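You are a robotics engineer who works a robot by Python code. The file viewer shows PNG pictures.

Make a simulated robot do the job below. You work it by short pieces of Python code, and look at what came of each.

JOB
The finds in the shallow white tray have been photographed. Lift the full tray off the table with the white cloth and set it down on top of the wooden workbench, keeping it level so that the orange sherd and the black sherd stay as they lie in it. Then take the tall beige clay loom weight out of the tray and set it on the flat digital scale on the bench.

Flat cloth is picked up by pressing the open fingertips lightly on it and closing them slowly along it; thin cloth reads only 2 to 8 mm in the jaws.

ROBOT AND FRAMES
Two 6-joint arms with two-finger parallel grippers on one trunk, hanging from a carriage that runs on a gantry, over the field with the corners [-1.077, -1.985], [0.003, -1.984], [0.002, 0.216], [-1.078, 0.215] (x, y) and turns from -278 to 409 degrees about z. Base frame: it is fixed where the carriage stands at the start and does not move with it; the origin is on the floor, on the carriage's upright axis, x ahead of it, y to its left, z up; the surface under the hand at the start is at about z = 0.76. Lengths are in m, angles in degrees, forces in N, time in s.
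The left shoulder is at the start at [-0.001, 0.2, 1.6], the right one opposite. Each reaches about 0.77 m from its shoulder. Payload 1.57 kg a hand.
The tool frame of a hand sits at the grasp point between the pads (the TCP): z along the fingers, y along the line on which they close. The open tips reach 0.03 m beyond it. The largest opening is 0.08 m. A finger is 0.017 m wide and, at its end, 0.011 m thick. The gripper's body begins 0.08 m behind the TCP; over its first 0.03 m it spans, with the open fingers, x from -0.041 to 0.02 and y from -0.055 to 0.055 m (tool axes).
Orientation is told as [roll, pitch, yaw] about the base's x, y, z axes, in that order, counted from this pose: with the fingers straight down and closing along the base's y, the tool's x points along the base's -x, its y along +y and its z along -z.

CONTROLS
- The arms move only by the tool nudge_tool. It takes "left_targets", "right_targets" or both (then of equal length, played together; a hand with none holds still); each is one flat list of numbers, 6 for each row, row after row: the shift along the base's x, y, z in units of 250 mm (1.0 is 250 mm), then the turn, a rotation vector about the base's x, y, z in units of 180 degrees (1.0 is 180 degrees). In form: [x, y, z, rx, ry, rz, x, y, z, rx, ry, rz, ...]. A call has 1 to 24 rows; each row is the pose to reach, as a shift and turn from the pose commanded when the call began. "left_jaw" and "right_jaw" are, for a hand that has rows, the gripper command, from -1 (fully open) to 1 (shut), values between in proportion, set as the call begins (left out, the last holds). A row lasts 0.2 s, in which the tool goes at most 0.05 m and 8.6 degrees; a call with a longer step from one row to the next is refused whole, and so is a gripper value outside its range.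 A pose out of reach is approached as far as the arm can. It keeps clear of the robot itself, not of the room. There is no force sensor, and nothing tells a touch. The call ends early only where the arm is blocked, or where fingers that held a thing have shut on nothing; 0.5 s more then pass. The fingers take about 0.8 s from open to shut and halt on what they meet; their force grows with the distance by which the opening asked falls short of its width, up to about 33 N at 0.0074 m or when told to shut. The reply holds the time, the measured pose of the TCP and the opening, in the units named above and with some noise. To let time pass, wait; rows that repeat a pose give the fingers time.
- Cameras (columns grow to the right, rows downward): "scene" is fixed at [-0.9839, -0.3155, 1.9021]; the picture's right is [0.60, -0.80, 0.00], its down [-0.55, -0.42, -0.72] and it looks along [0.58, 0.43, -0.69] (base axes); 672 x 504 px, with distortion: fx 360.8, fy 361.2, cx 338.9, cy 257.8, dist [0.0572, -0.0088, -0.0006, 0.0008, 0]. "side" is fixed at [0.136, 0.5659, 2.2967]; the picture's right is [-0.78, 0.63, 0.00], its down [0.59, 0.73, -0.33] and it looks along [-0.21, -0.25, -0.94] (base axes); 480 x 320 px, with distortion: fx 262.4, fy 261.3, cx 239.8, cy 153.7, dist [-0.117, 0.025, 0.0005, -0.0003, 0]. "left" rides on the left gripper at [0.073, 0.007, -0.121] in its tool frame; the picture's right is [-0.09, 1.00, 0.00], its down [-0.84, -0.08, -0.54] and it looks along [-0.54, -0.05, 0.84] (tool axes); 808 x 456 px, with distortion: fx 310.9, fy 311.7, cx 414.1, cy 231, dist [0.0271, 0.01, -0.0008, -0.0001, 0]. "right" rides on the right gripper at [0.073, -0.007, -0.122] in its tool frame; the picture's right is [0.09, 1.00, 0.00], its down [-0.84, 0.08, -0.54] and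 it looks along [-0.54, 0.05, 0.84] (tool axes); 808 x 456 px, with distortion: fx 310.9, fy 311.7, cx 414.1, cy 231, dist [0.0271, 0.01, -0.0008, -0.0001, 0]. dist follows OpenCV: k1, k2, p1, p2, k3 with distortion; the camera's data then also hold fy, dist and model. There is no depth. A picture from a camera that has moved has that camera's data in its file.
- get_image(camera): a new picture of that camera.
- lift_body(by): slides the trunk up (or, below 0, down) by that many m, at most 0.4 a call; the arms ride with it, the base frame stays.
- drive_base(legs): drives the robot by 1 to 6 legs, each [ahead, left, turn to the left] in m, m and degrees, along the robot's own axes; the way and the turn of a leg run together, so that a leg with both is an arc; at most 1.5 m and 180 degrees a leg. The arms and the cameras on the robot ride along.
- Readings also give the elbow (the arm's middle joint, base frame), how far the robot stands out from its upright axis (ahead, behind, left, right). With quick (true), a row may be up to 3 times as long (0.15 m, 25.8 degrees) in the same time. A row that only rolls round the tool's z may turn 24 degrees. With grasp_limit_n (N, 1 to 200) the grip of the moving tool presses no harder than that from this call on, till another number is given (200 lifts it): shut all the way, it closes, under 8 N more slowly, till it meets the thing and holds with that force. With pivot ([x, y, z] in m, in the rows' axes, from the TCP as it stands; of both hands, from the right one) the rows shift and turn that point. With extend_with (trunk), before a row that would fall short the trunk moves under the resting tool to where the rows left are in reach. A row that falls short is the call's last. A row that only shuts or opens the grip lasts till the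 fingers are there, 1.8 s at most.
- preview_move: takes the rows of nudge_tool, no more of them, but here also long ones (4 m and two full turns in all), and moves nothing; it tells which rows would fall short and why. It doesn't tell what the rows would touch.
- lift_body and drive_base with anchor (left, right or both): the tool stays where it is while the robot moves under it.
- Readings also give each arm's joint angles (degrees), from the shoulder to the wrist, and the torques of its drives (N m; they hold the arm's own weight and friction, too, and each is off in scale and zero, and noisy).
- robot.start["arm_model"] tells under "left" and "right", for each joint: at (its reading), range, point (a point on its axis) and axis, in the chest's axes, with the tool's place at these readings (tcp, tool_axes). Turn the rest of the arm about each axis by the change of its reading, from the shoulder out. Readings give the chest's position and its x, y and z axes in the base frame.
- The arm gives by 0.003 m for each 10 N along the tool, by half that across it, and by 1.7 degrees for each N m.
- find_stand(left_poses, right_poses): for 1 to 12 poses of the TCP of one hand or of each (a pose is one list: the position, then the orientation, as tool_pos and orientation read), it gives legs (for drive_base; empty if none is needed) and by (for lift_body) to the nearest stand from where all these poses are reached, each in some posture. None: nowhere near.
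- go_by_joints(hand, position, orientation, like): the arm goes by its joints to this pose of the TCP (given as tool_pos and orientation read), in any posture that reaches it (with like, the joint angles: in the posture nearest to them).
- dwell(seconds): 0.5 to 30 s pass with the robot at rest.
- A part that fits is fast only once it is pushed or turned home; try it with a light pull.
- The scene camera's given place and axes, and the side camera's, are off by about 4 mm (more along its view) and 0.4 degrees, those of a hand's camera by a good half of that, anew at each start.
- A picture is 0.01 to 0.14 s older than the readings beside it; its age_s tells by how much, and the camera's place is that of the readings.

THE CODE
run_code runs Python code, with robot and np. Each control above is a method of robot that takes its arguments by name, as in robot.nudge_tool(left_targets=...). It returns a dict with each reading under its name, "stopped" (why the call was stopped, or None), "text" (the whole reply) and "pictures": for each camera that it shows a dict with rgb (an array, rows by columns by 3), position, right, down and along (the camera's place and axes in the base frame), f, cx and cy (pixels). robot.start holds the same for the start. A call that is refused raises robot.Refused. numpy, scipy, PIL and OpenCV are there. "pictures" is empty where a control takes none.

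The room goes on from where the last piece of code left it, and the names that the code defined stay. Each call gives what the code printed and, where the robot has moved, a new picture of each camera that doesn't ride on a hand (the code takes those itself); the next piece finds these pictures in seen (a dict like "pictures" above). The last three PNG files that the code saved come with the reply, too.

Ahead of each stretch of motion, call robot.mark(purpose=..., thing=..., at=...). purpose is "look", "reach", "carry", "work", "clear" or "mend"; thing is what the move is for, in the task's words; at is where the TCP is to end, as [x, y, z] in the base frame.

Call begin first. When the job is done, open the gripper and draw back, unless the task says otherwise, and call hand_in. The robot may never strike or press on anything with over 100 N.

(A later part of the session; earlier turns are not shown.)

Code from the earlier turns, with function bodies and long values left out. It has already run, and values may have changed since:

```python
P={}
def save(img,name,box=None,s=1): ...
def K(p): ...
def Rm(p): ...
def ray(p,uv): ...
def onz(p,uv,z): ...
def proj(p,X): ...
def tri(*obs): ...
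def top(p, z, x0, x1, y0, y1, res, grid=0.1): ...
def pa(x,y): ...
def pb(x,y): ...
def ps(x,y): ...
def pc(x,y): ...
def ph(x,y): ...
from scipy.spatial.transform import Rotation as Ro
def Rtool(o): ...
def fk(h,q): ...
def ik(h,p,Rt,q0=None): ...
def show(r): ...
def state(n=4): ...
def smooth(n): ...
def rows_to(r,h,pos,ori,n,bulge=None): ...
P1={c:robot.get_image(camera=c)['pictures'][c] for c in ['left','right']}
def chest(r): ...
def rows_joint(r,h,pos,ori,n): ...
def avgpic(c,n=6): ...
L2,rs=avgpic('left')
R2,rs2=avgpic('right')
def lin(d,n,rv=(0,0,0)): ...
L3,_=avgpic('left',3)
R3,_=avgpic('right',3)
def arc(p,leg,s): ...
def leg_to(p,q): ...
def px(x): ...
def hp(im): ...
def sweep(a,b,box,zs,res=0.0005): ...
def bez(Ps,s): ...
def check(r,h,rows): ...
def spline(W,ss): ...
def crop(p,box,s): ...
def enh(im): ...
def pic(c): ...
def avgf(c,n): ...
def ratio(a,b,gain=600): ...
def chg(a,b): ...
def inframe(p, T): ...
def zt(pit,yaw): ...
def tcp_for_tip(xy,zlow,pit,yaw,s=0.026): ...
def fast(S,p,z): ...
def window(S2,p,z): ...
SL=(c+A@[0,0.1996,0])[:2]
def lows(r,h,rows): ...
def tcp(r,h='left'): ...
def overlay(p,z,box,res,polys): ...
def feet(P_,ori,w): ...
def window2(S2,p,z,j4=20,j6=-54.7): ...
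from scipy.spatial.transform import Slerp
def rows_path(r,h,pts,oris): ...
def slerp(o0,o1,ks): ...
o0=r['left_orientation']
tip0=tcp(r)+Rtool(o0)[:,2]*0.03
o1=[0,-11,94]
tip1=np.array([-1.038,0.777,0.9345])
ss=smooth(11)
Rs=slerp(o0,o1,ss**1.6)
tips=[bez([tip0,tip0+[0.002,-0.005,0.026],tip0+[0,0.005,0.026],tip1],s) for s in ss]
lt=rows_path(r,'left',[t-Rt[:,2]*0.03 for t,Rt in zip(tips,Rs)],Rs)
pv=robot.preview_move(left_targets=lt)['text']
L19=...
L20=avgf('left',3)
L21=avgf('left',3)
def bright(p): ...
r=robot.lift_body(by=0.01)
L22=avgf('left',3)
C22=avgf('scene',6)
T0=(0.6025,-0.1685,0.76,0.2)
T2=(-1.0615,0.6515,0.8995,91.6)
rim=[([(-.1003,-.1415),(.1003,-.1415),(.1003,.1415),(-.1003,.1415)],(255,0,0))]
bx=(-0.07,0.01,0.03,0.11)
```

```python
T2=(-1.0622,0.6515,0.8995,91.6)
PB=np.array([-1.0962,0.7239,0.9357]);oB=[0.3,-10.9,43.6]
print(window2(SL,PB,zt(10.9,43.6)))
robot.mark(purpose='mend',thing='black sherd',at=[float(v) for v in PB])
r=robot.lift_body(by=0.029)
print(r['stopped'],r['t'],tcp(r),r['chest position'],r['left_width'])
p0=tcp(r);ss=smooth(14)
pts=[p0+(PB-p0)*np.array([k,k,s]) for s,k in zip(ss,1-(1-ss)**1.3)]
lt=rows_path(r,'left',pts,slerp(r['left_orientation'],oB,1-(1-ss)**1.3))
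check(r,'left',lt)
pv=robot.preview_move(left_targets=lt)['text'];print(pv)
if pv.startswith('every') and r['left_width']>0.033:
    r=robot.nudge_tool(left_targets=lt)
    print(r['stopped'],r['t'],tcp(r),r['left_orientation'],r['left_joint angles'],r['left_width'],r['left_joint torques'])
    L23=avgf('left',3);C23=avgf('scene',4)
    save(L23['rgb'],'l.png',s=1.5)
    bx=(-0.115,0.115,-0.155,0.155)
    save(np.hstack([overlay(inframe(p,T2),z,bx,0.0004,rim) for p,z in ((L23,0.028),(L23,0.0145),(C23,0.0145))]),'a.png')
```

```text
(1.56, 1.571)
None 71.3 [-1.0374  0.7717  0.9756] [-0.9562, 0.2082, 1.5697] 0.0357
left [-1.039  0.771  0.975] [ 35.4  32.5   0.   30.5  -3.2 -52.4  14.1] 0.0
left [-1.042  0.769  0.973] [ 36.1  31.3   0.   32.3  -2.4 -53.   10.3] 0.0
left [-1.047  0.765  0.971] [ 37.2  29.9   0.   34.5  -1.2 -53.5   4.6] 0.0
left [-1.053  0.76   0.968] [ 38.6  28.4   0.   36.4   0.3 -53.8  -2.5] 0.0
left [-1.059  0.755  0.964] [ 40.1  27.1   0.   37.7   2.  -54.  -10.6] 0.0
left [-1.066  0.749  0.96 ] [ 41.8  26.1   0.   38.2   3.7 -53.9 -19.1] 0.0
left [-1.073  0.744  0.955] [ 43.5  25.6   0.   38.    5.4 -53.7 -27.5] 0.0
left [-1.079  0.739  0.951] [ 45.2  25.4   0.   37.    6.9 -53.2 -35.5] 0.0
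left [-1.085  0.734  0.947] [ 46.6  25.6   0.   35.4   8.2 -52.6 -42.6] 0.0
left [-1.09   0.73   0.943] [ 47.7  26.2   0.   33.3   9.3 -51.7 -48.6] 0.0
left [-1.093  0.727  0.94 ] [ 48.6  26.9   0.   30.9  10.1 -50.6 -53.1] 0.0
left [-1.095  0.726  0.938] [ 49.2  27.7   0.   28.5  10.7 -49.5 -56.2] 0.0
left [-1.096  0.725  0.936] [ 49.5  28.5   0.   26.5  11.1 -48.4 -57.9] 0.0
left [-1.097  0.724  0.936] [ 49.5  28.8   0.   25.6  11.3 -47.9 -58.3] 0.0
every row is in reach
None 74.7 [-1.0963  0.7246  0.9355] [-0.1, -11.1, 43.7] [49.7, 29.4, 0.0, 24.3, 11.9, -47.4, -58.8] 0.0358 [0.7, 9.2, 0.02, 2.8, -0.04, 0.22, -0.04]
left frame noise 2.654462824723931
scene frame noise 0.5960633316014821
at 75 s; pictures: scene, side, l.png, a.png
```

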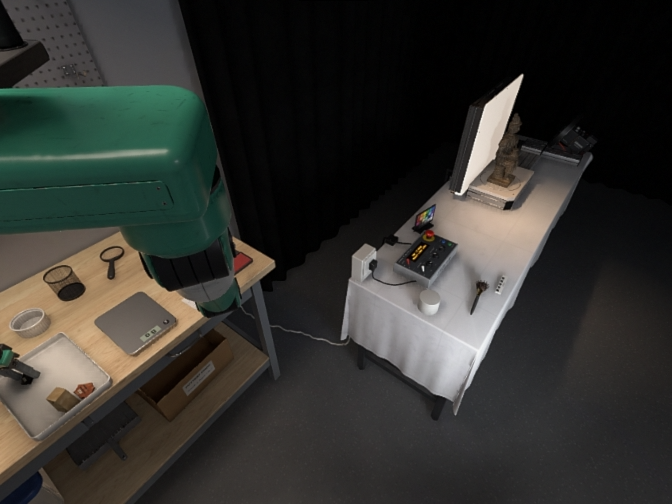

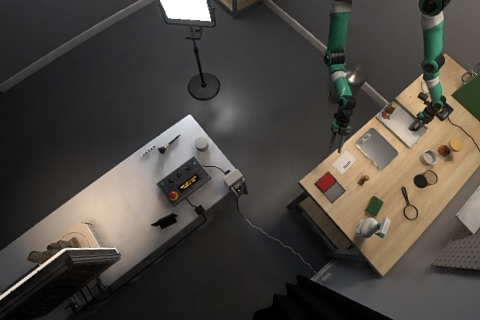

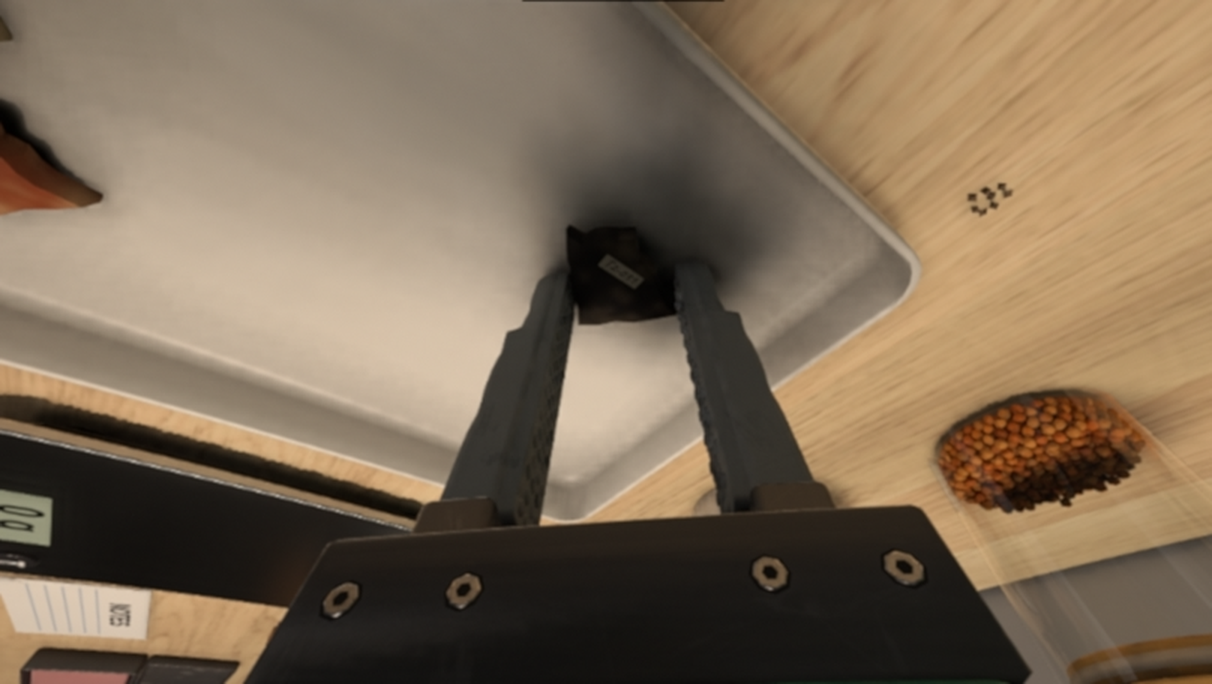

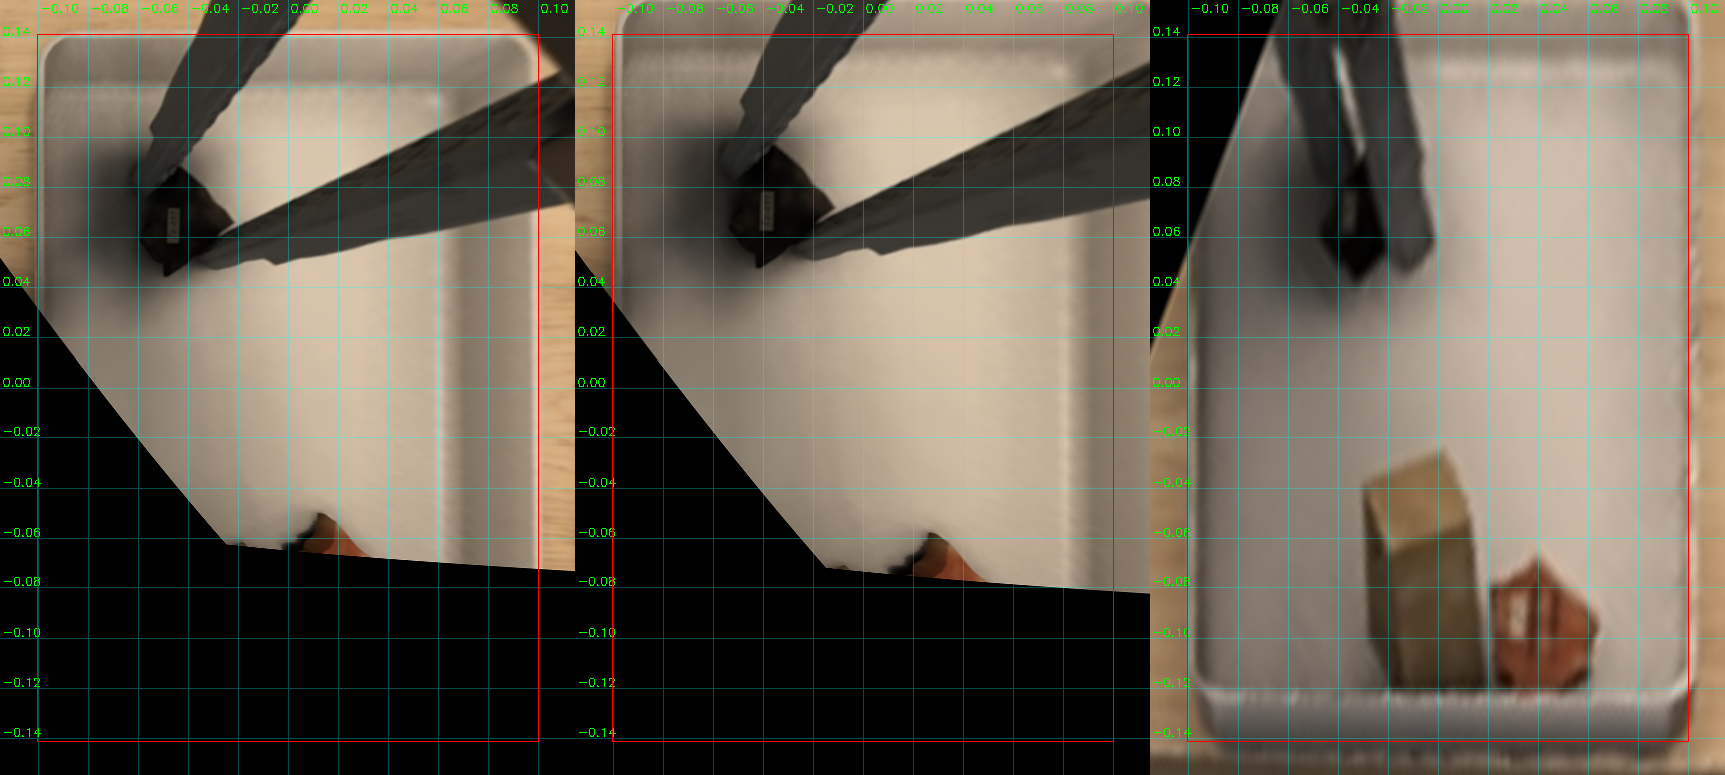

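```python
robot.mark(purpose='clear',thing='black sherd',at=[-1.096,0.724,1.0])
r=robot.nudge_tool(left_targets=[0]*6,left_jaw=-0.55)
print(r['stopped'],r['t'],r['left_width'])
r=robot.lift_body(by=0.066)
print(r['stopped'],r['t'],tcp(r),r['chest position'],r['left_width'],r['trunk travel left (down, up)'])
L24=avgf('left',3);C24=avgf('scene',6);S24=avgf('side',6)
save(np.hstack([overlay(inframe(p,T2),0.012,bx,0.0004,[]) for p in (L24,C24,S24)]),'a.png')
def w(xy,T=None):
    T=T or T2;a=np.radians(T[3]-90);return np.array(T[:2])+np.array([[np.cos(a),-np.sin(a)],[np.sin(a),np.cos(a)]])@xy
for pit in (0,2,4,8,10,12,15): print(pit,[window2(SL,tcp_for_tip(w(xy),0.905,pit,35),zt(pit,35)) for xy in ((0.040,-0.091),(0.02,-0.069))])
lt=rows_joint(r,'left',tcp_for_tip(w((0.046,-0.086)),0.934,14,40),[0,-14,40],12)
lows(r,'left',lt)
print(robot.preview_move(left_targets=lt)['text'])
```

```text
None 75.5 0.0615
None 77.1 [-1.097   0.7229  1.0004] [-0.9564, 0.2073, 1.6348] 0.0615 [-0.635, 0.001]
left frame noise 4.6224397212463435
scene frame noise 0.6555677361851319
side frame noise 0.6722597856657908
0 [(1.623, 1.636), (1.62, 1.636)]
2 [(1.62, 1.636), (1.618, 1.636)]
4 [(1.617, 1.636), (1.615, 1.636)]
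8 [(1.608, 1.636), (1.609, 1.636)]
10 [(1.603, 1.636), (1.605, 1.636)]
12 [(1.598, 1.636), (1.601, 1.636)]
15 [(1.59, 1.636), (1.596, 1.636)]
left [ 32.3  -6.3   0.   65.9  11.3 -49.  -44.2] 0.0
tipR [-1.076  0.697  0.968] tipL [-1.117  0.74   0.968] cam [-1.169  0.66   1.104]
tipR [-1.069  0.69   0.963] tipL [-1.111  0.734  0.963] cam [-1.162  0.653  1.099]
tipR [-1.06   0.679  0.957] tipL [-1.101  0.723  0.957] cam [-1.153  0.642  1.092]
tipR [-1.049  0.665  0.95 ] tipL [-1.09   0.709  0.95 ] cam [-1.143  0.628  1.084]
tipR [-1.038  0.647  0.943] tipL [-1.078  0.691  0.943] cam [-1.132  0.61   1.077]
tipR [-1.027  0.627  0.938] tipL [-1.067  0.672  0.938] cam [-1.122  0.591  1.071]
tipR [-1.017  0.606  0.934] tipL [-1.057  0.651  0.934] cam [-1.114  0.57   1.067]
tipR [-1.01   0.586  0.932] tipL [-1.049  0.632  0.932] cam [-1.108  0.55   1.064]
tipR [-1.005  0.568  0.932] tipL [-1.044  0.614  0.932] cam [-1.103  0.532  1.064]
tipR [-1.001  0.553  0.933] tipL [-1.04   0.599  0.933] cam [-1.1    0.518  1.064]
tipR [-0.999  0.544  0.934] tipL [-1.038  0.59   0.934] cam [-1.099  0.508  1.065]
tipR [-0.999  0.54   0.934] tipL [-1.037  0.586  0.934] cam [-1.098  0.505  1.065]
every row is in reach
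at 77 s; pictures: scene, side, a.png
```

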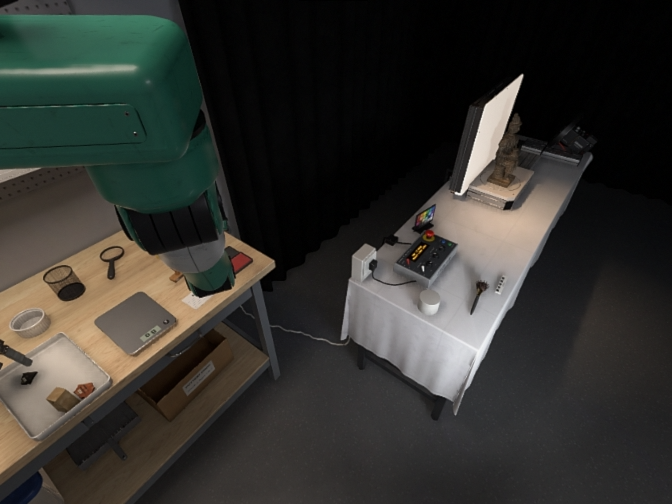

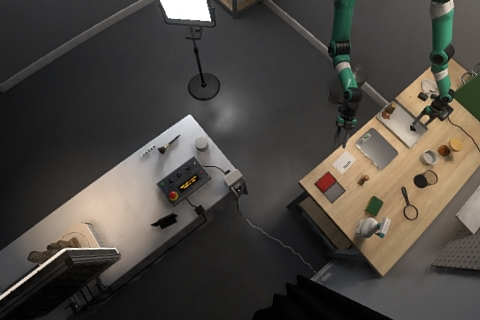

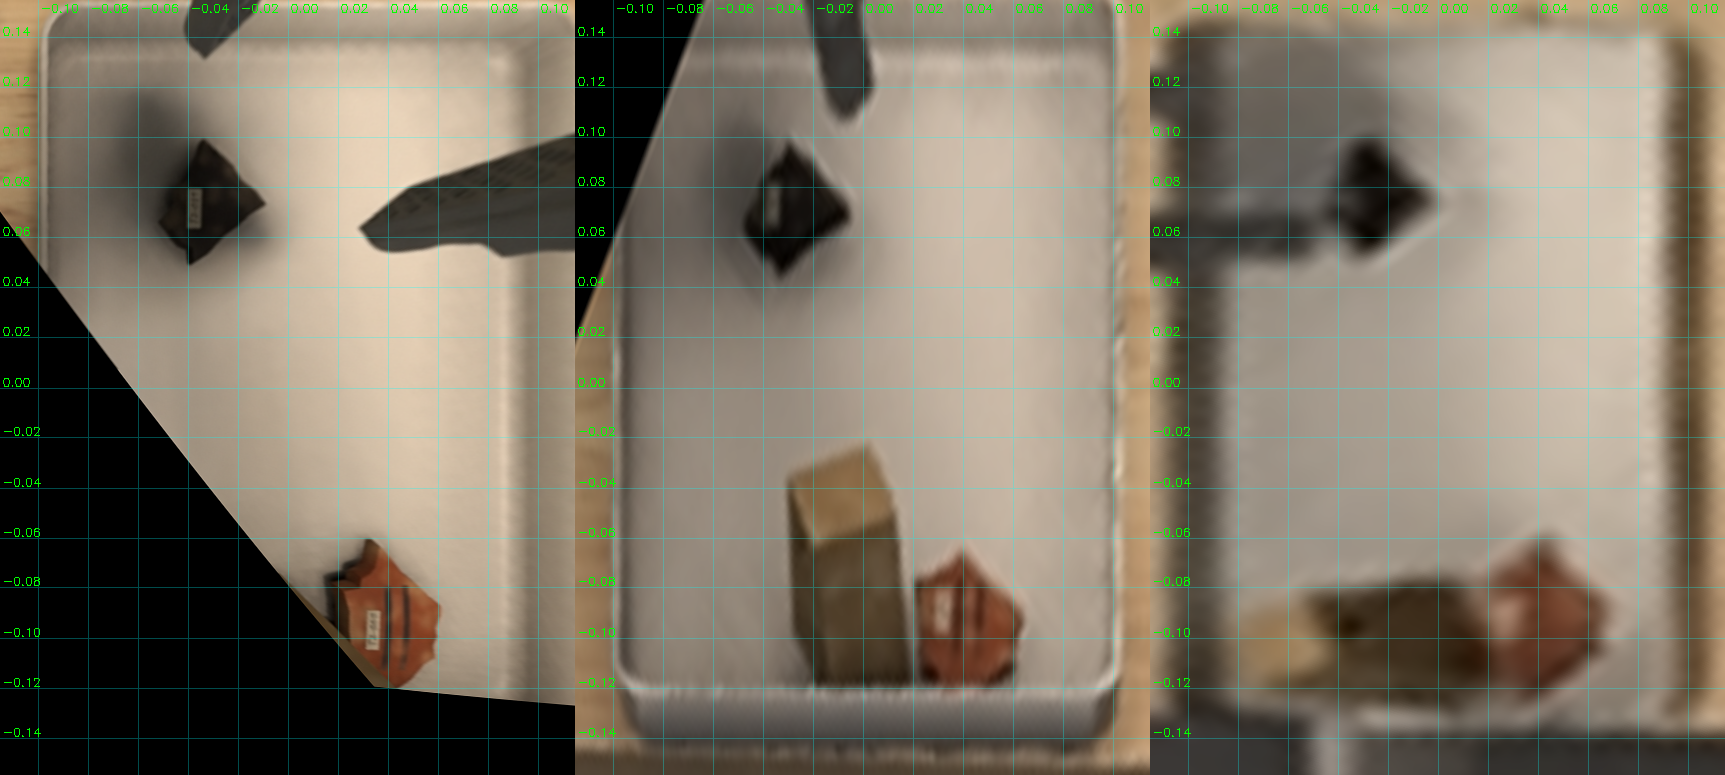

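```python
robot.mark(purpose='mend',thing='orange sherd',at=[-1.021,0.561,0.936])
r=robot.nudge_tool(left_targets=lt)
print(r['stopped'],r['t'],tcp(r),r['left_orientation'],r['left_joint angles'],r['left_width'])
L25=avgf('left',4)
save(L25['rgb'],'l.png',s=1.5)
def feetT(xy,yaw,wd): return feet(np.r_[xy,0.03],[0,0,yaw],wd)
bo=(-0.04,0.10,-0.155,-0.02)
save(np.hstack([overlay(inframe(bright(L25),T2),z,bo,0.00025,feetT((0.039,-0.092),33,0.0615)) for z in (0.012,0.028)]+[overlay(inframe(P1['right'],T0),0.012,bo,0.00025,[])]),'a.png')
print('orig label',tri((inframe(L2,T0),ph(98,78)),(inframe(R2,T0),ph(1020,66))),tri((inframe(L3,T0),ph(56,208)),(inframe(R3,T0),ph(1061,200))))
```

```text
None 79.9 [-1.0169  0.5651  0.9647] [0.1, -13.6, 40.0] [32.0, -6.1, 0.0, 66.0, 10.6, -49.4, -43.5] 0.0615
left frame noise 5.181471724689983
orig label (array([ 0.0134, -0.0701,  0.018 ]), [1.5, 1.4]) (array([ 0.0119, -0.0698,  0.0175]), [0.4, 0.4])
at 80 s; pictures: scene, side, l.png, a.png
```

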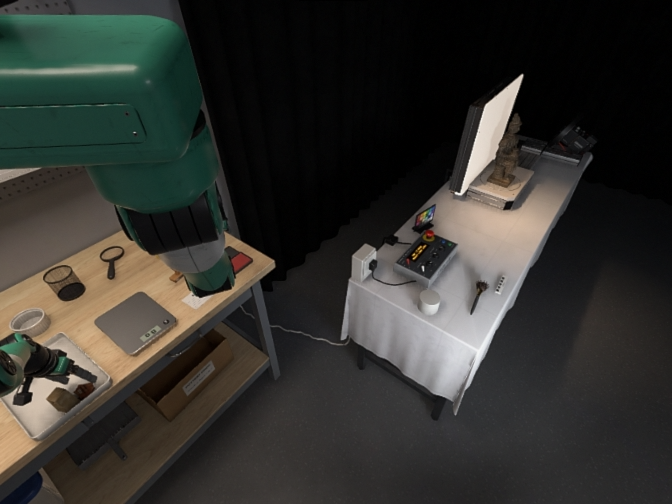

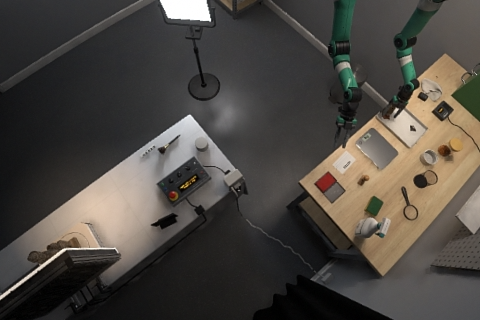

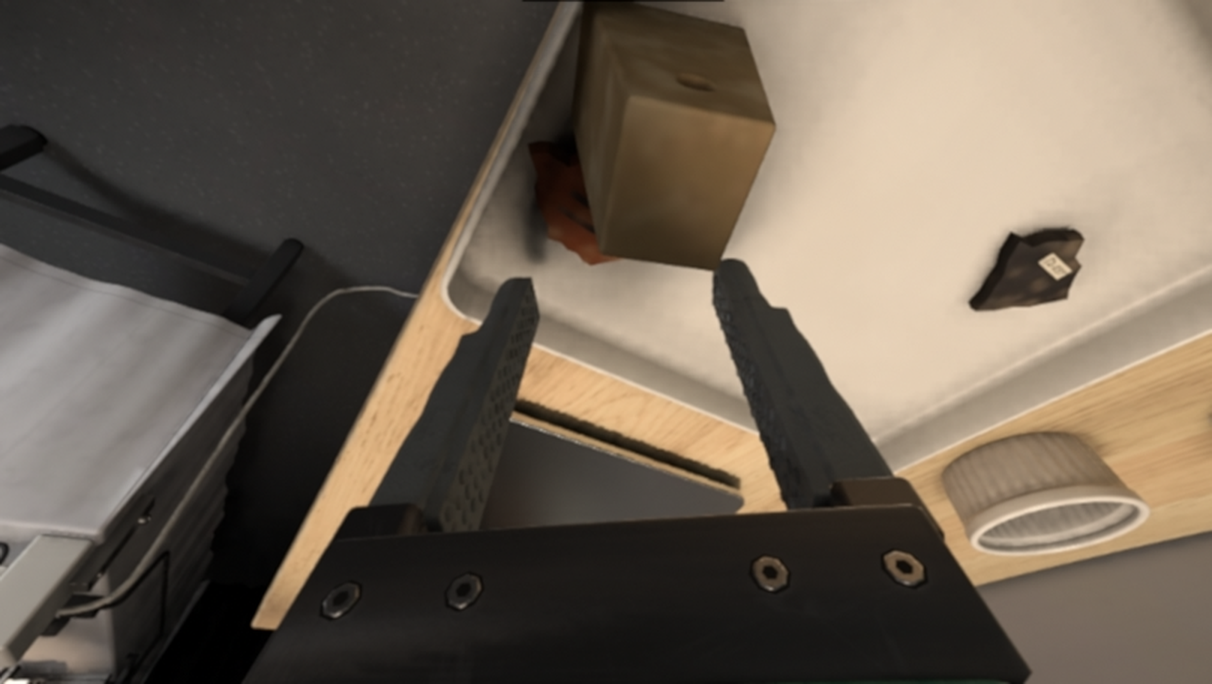

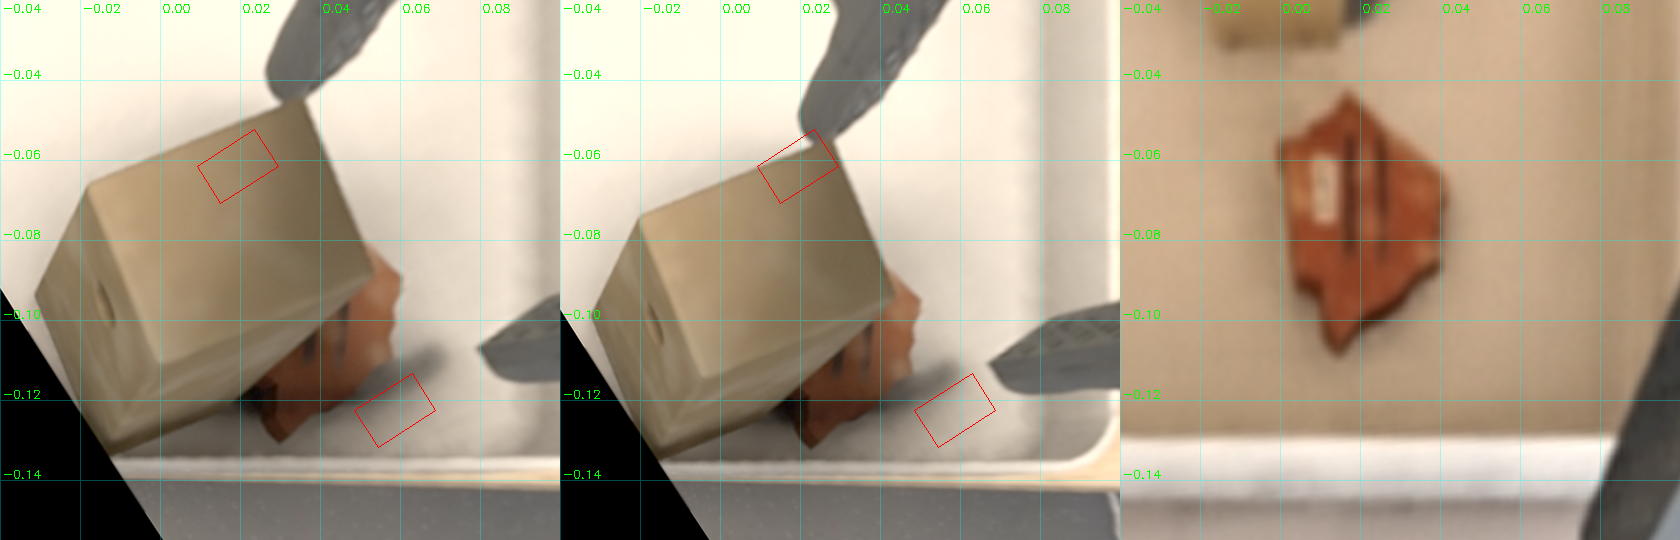

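```python
WT=np.array([onz(L25,ph(*a),0.9785) for a in [(628,96),(776,125),(719,269),(602,256)]]);print(WT,WT.mean(0))
oO=[0,-2,34.6];GO=tcp_for_tip(w((0.038,-0.0925)),0.9058,2,34.6);GO[:2]+=0.002*Rtool(oO)[:2,0]
o0=r['left_orientation'];tip0=tcp(r)+Rtool(o0)[:,2]*0.03;tip1=GO+Rtool(oO)[:,2]*0.03
ss=smooth(9);Rs=slerp(o0,oO,1-(1-ss)**1.3)
tips=[tip0+(tip1-tip0)*np.array([k,k,s]) for s,k in zip(ss,1-(1-ss)**2)]
lt=rows_path(r,'left',[t-Rt[:,2]*0.03 for t,Rt in zip(tips,Rs)],Rs)
check(r,'left',lt)
pv=robot.preview_move(left_targets=lt)['text'];print(pv,GO)
if pv.startswith('every'):
    robot.mark(purpose='mend',thing='orange sherd',at=[float(v) for v in GO])
    r=robot.nudge_tool(left_targets=lt)
    print(r['stopped'],r['t'],tcp(r),r['left_orientation'],r['left_joint angles'],r['left_joint torques'])
    if r['stopped'] is None and np.linalg.norm(tcp(r)-GO)<0.0025:
        r=robot.nudge_tool(left_targets=[0]*6,left_jaw=-0.05,grasp_limit_n=3.5)
        print(r['stopped'],r['t'],tcp(r),r['left_width'])
    L26=avgf('left',4);C26=avgf('scene',4);S26=avgf('side',4)
    save(bright(L26)['rgb'],'l.png',s=1.5)
    save(np.hstack([overlay(inframe(bright(p),T2),0.012,bo,0.00025,[]) for p in (L26,C26,S26)]),'a.png')
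```

```text
[[-1.0759  0.5255  0.9785]
 [-1.0871  0.5507  0.9785]
 [-1.0576  0.5645  0.9785]
 [-1.0455  0.5398  0.9785]] [-1.0665  0.5451  0.9785]
left [-1.017  0.565  0.964] [ 31.8  -5.8   0.   65.6  10.1 -49.6 -43.3] 0.0
left [-1.019  0.564  0.961] [ 31.2  -5.    0.   64.3   9.  -50.1 -42.6] 0.0
left [-1.02   0.562  0.957] [ 30.3  -3.8   0.   62.3   7.4 -50.7 -41.7] 0.0
left [-1.021  0.561  0.953] [ 29.3  -2.2   0.   59.6   5.7 -51.2 -40.8] 0.0
left [-1.022  0.56   0.948] [ 28.3  -0.4   0.   56.2   4.2 -51.2 -39.8] 0.0
left [-1.022  0.56   0.944] [ 27.3   1.5   0.   52.6   2.9 -50.9 -38.9] 0.0
left [-1.023  0.56   0.94 ] [ 26.6   3.2   0.   49.3   2.  -50.2 -38.3] 0.0
left [-1.022  0.56   0.937] [ 26.3   4.3   0.   46.8   1.6 -49.4 -38. ] 0.0
left [-1.022  0.56   0.936] [ 26.2   4.7   0.   46.    1.5 -49.1 -37.9] 0.0
every row is in reach [-1.0224  0.5596  0.9361]
None 82.2 [-1.0225  0.558   0.9362] [0.1, -2.4, 34.8] [26.2, 4.1, 0.0, 46.7, 1.8, -48.9, -38.0] [0.3, 5.14, -0.03, 2.99, 0.05, 0.13, 0.01]
None 83.4 [-1.0224  0.5583  0.9362] 0.0508
left frame noise 5.195154186634209
scene frame noise 0.5957393370583797
side frame noise 0.6114356977582639
at 83 s; pictures: scene, side, l.png, a.png
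```

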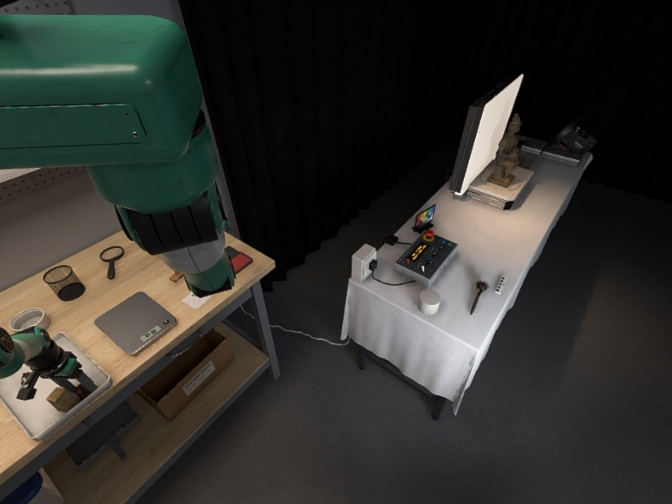

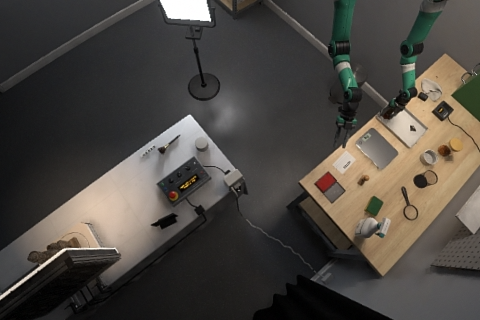

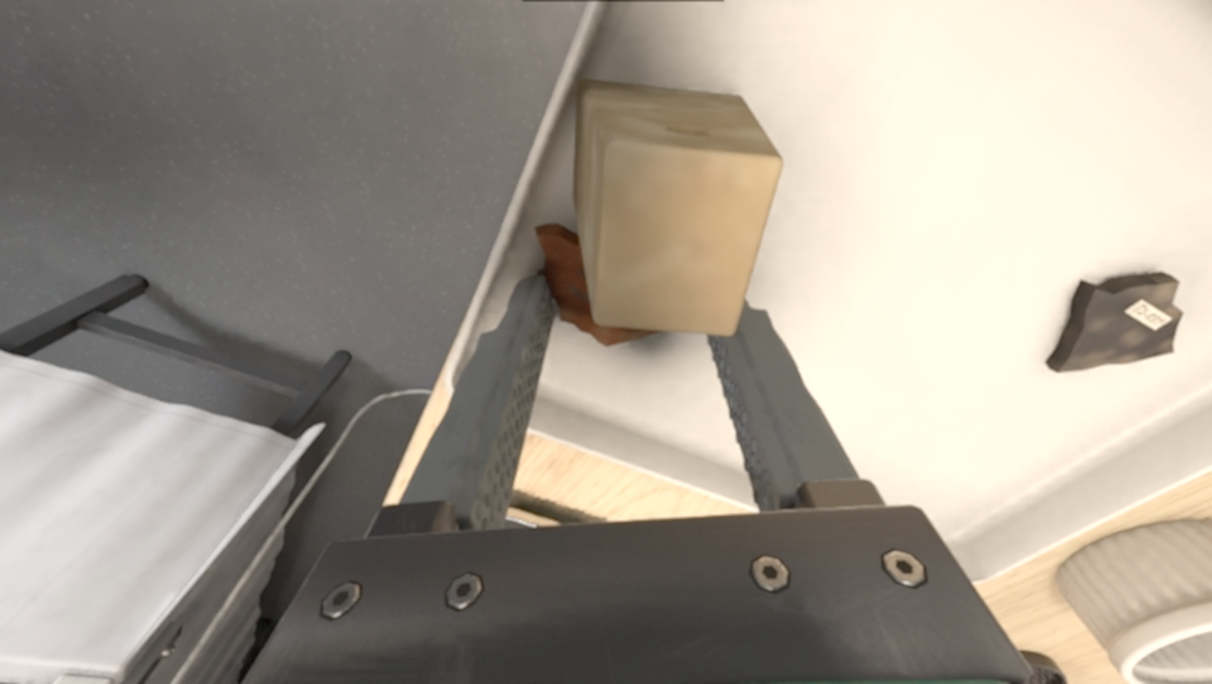

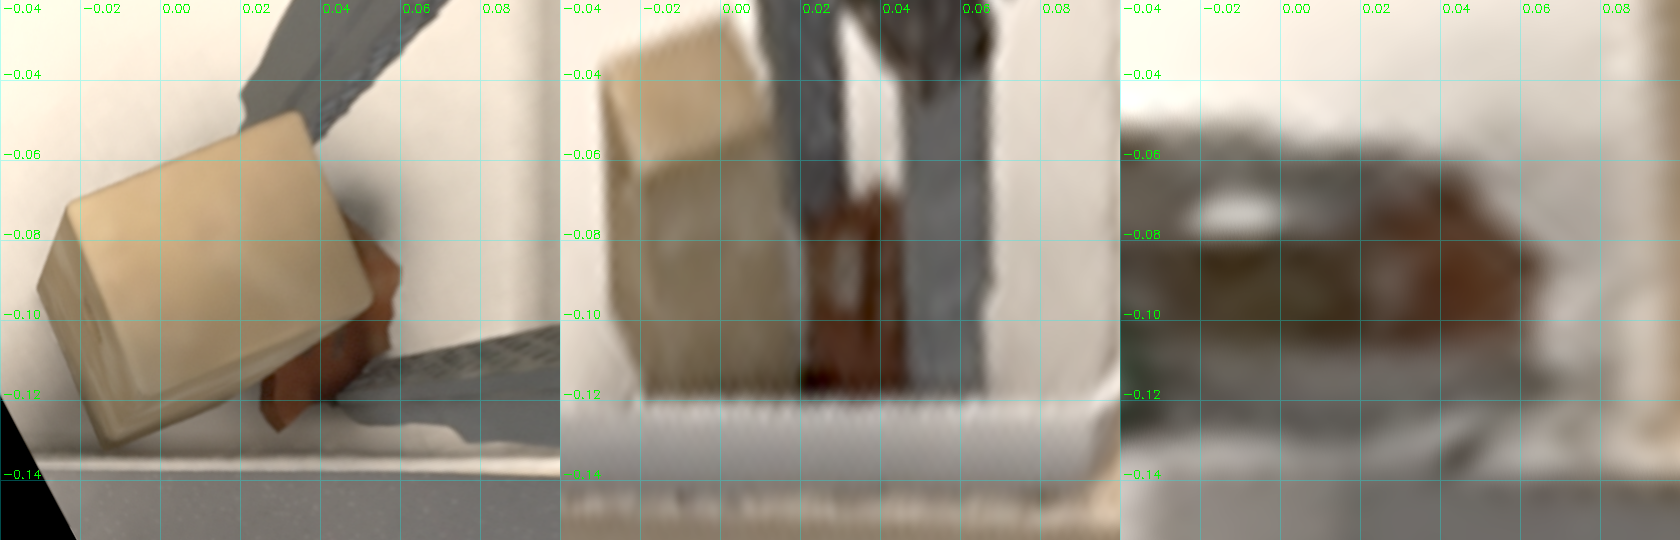

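```python
p0=tcp(r)
robot.mark(purpose='mend',thing='orange sherd',at=[float(v) for v in p0+[-0.016,0.0226,0]])
lt=[]
for s in smooth(8):
    d=bez([[0,0,0],[-0.001,0.003,0.008],[-0.014,0.0226,0.008],[-0.016,0.0226,-0.0002]],s);lt+=list(d/.25)+[0,0,3*s/180]
lt=[float(v) for v in lt]
pv=robot.preview_move(left_targets=lt)['text'];print(pv)
if pv.startswith('every'):
    r=robot.nudge_tool(left_targets=lt)
    print(r['stopped'],r['t'],tcp(r),r['left_orientation'],r['left_joint angles'],r['left_width'])
    L27=avgf('left',4);C27=avgf('scene',4);S27=avgf('side',4)
    save(bright(L27)['rgb'],'l.png',s=1.5)
    save(np.hstack([overlay(inframe(bright(p),T2),0.012,bo,0.00025,[]) for p in (L27,C27)]+[overlay(inframe(P1['right'],T0),0.012,bo,0.00025,[])]),'a.png')
```

```text
every row is in reach
None 85.3 [-1.0376  0.5807  0.9364] [-0.1, -2.1, 37.3] [31.6, 8.9, 0.0, 40.0, 1.9, -47.4, -40.8] 0.0508
left frame noise 3.4012816716372005
scene frame noise 0.5963477996497483
side frame noise 0.6107893525865549
at 85 s; pictures: scene, side, l.png, a.png
```

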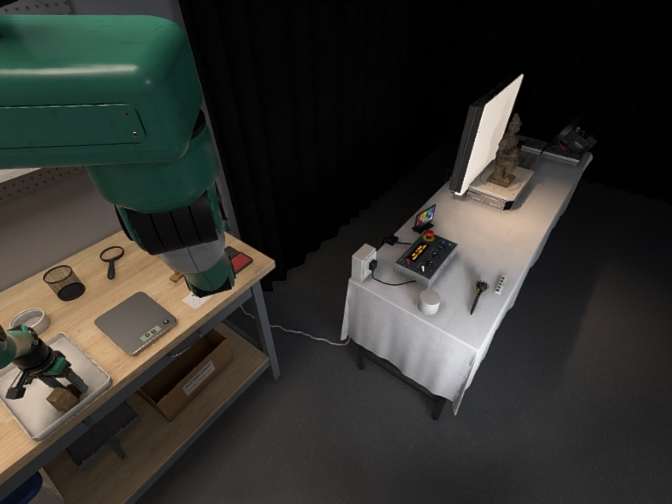

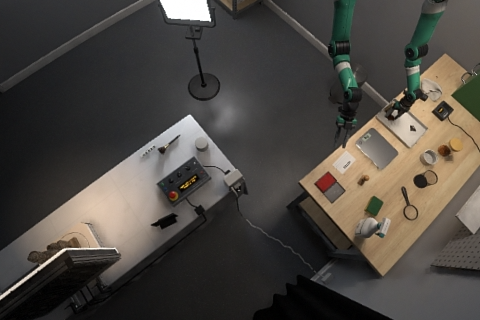

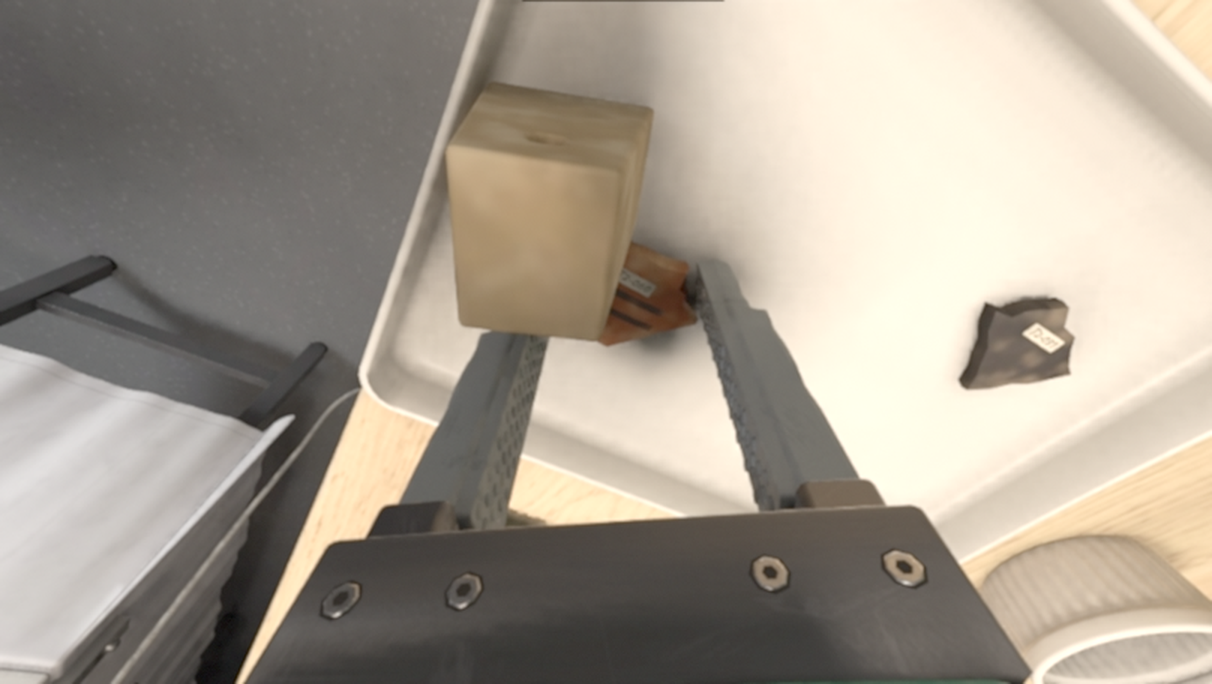

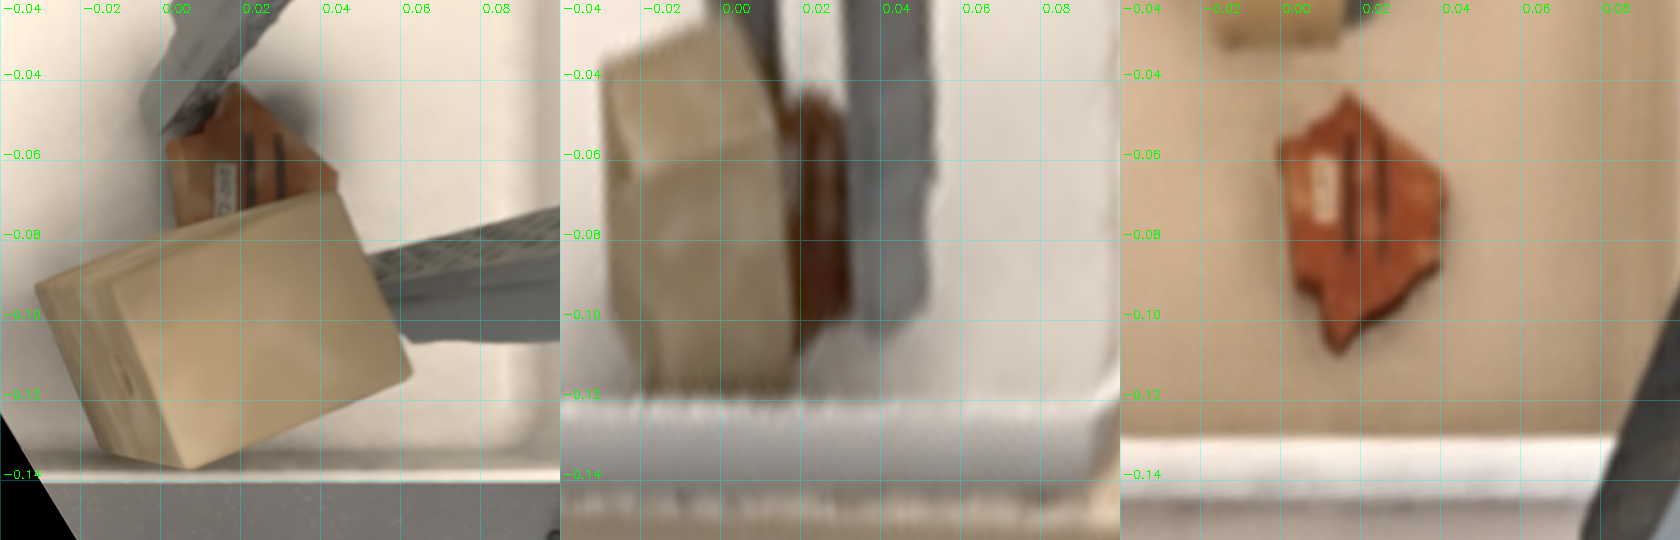

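```python
robot.mark(purpose='clear',thing='orange sherd',at=[-1.0376,0.5807,0.9364])
r=robot.nudge_tool(left_targets=[0]*6,left_jaw=-0.55)
print(r['stopped'],r['t'],r['left_width'])
WW=[tri((L25,ph(*a)),(L26,ph(*b)),(L27,ph(*c_))) for a,b,c_ in [((628,96),(604,137),(447,147)),((776,125),(783,157),(621,169)),((719,269),(736,336),(597,341)),((602,256),(592,324),(459,324))]]
print(WW)
for p,cs in ((L26,[(604,137),(783,157),(736,336),(592,324)]),(L27,[(447,147),(621,169),(597,341),(459,324)])):
    X=np.array([onz(p,ph(*a),0.9785) for a in cs]);d=X[1]-X[0]+X[2]-X[3];e=X[2]-X[1]+X[3]-X[0];print(X.mean(0),np.degrees(np.arctan2(d[1],d[0])),np.degrees(np.arctan2(e[1],e[0]))+90,np.linalg.norm(e)/2)
oW=[0,-35,114];GW=np.array([-1.0668,0.5452,0.955])-0.008*zt(35,114)
print('weight',window2(SL,GW,zt(35,114),24,-54))
for yaw in (60,75,90): print(yaw,window2(SL,np.array([-0.807,0.675,0.9675])-0.008*zt(35,yaw),zt(35,yaw),24,-54))
def wdist(pts,cen=(-1.0668,0.5452),yaw=114):
    a=np.radians(yaw);q=np.array(pts)-[cen[0],cen[1],0.9045]
    u=q[:,0]*np.cos(a)+q[:,1]*np.sin(a);v=-q[:,0]*np.sin(a)+q[:,1]*np.cos(a);hw=0.0225-0.009*np.clip(q[:,2]/0.074,0,1)
    return np.linalg.norm(np.stack([np.maximum(abs(u)-hw,0),np.maximum(abs(v)-0.0168,0),np.maximum(q[:,2]-0.074,0)]),axis=0).min()
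FP=np.array([[x*(1+(0.03-z)*5),sg*(0.031+y*(1+(0.03-z)*7)),z] for z in np.linspace(-0.08,0.03,23) for x in (-.0085,0,.0085) for y in (0,.011) for sg in (1,-1)])
o0=r['left_orientation'];tip0=tcp(r)+Rtool(o0)[:,2]*0.03;tip1=GW+[0,0,0.06]+zt(35,114)*0.03
ss=smooth(20);Rs=[];pts=[]
for s in ss:
    k=np.clip((s-0.08)/0.92,0,1)
    Rt=Rtool([o0[0]*(1-s),o0[1]+(-35-o0[1])*(1-(1-s)**2.5),o0[2]+(114-o0[2])*k**1.25])
    t=bez([tip0,tip0+[0.012,0.009,0.055],[-1.02,0.585,1.01],tip1],s);Rs.append(Rt);pts.append(t-Rt[:,2]*0.03)
    X=pts[-1]+FP@Rt.T;print(t.round(3),'clear',round(wdist(X),4),'low',X[:,2].min().round(3))
lt=rows_path(r,'left',pts,Rs);check(r,'left',lt)
print(robot.preview_move(left_targets=lt)['text'])
```

```text
None 86.1 0.062
[(array([-1.0752,  0.5263,  0.9759]), [1.0, 1.7, 1.7]), (array([-1.0871,  0.5516,  0.9778]), [1.9, 3.1, 1.2]), (array([-1.0578,  0.5644,  0.98  ]), [2.4, 3.4, 0.6]), (array([-1.0451,  0.5401,  0.9777]), [0.1, 1.2, 1.3])]
[-1.0662  0.5462  0.9785] 113.33496776884327 114.55569489182268 0.033778648794053005
[-1.0665  0.5457  0.9785] 114.5376130628983 113.73261422905318 0.03290732564474169
weight (1.599, 1.636)
60 (1.499, 1.602)
75 (1.52, 1.59)
90 (1.543, 1.57)
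[-1.036  0.582  0.907] clear 0.0183 low 0.907
[-1.036  0.582  0.91 ] clear 0.0175 low 0.91
[-1.035  0.583  0.916] clear 0.0166 low 0.915
[-1.033  0.584  0.923] clear 0.0165 low 0.921
[-1.032  0.585  0.931] clear 0.0181 low 0.929
[-1.03   0.585  0.94 ] clear 0.0212 low 0.938
[-1.029  0.585  0.95 ] clear 0.0257 low 0.947
[-1.029  0.585  0.959] clear 0.0243 low 0.956
[-1.029  0.584  0.969] clear 0.0221 low 0.965
[-1.03   0.583  0.977] clear 0.0203 low 0.973
[-1.033  0.581  0.984] clear 0.0189 low 0.98
[-1.036  0.578  0.99 ] clear 0.0176 low 0.985
[-1.04   0.575  0.994] clear 0.0162 low 0.99
[-1.046  0.572  0.997] clear 0.0158 low 0.992
[-1.052  0.568  0.999] clear 0.0157 low 0.994
[-1.058  0.565  0.999] clear 0.0157 low 0.994
[-1.063  0.562  0.999] clear 0.016 low 0.994
[-1.068  0.559  0.998] clear 0.0175 low 0.993
[-1.071  0.557  0.997] clear 0.019 low 0.992
[-1.072  0.557  0.997] clear 0.0197 low 0.992
left [-1.038  0.581  0.937] [ 32.    8.2   0.   41.2   2.4 -47.5 -41.5] 0.0
left [-1.038  0.581  0.94 ] [ 33.    6.1   0.   45.4   3.9 -48.3 -43.4] 0.0
left [-1.038  0.581  0.945] [ 34.6   3.3   0.   50.6   6.2 -49.1 -46.4] 0.0
left [-1.038  0.581  0.952] [ 36.7   0.2   0.   56.    9.1 -49.5 -49.4] 0.0
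left [-1.038  0.581  0.96 ] [ 38.8  -3.    0.   61.4  12.2 -49.2 -50.6] 0.0
left [-1.037  0.58   0.969] [ 40.5  -6.4   0.   66.5  15.2 -48.1 -50.4] 0.0
left [-1.037  0.578  0.978] [ 41.7  -9.9   0.   71.1  17.5 -46.2 -48.6] 0.0
left [-1.037  0.576  0.986] [ 41.7 -13.3   0.   75.2  18.7 -43.2 -44.5] 0.0
left [-1.036  0.573  0.995] [ 40.2 -16.5   0.   78.8  17.9 -39.3 -37.2] 0.0
left [-1.037  0.57   1.003] [ 36.8 -19.5   0.   81.8  13.5 -34.9 -25.2] 0.0
left [-1.038  0.567  1.01 ] [ 31.2 -21.8   0.   84.1   3.8 -31.4  -6.6] 0.0
left [-1.039  0.563  1.015] [ 24.  -23.4   0.   85.8 -10.6 -30.6  17.6] 0.0
left [-1.042  0.559  1.019] [ 16.3 -24.2   0.   86.7 -24.3 -33.8  41.2] 0.0
left [-1.046  0.556  1.022] [  9.3 -24.3   0.   87.1 -32.9 -39.3  59.1] 0.0
left [-1.05   0.552  1.023] [  3.9 -23.9   0.   87.1 -37.2 -45.2  71.4] 0.0
left [-1.054  0.549  1.023] [  0.3 -23.3   0.   86.7 -39.  -50.2  79.8] 0.0
left [-1.058  0.546  1.023] [ -1.8 -22.7   0.   86.1 -39.6 -54.   85.5] 0.0
left [-1.062  0.543  1.022] [ -1.7 -22.5   0.   85.7 -39.7 -55.   88.3] 2.4
left [-1.064  0.542  1.022] [ -1.  -22.5   0.   85.4 -39.7 -55.   89.7] 4.8
left [-1.065  0.541  1.021] [ -0.8 -22.5   0.   85.3 -39.6 -55.   90.1] 5.5
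left hand would fall short: row 19, 20 (row 19: joint 5 at its end (1 is at the shoulder); short by 0.003 m and 3.0 degrees; another posture of the arm reaches the last pose; with extend_with the robot looks for a place from which the rows are in reach)
at 86 s; pictures: scene, side
```

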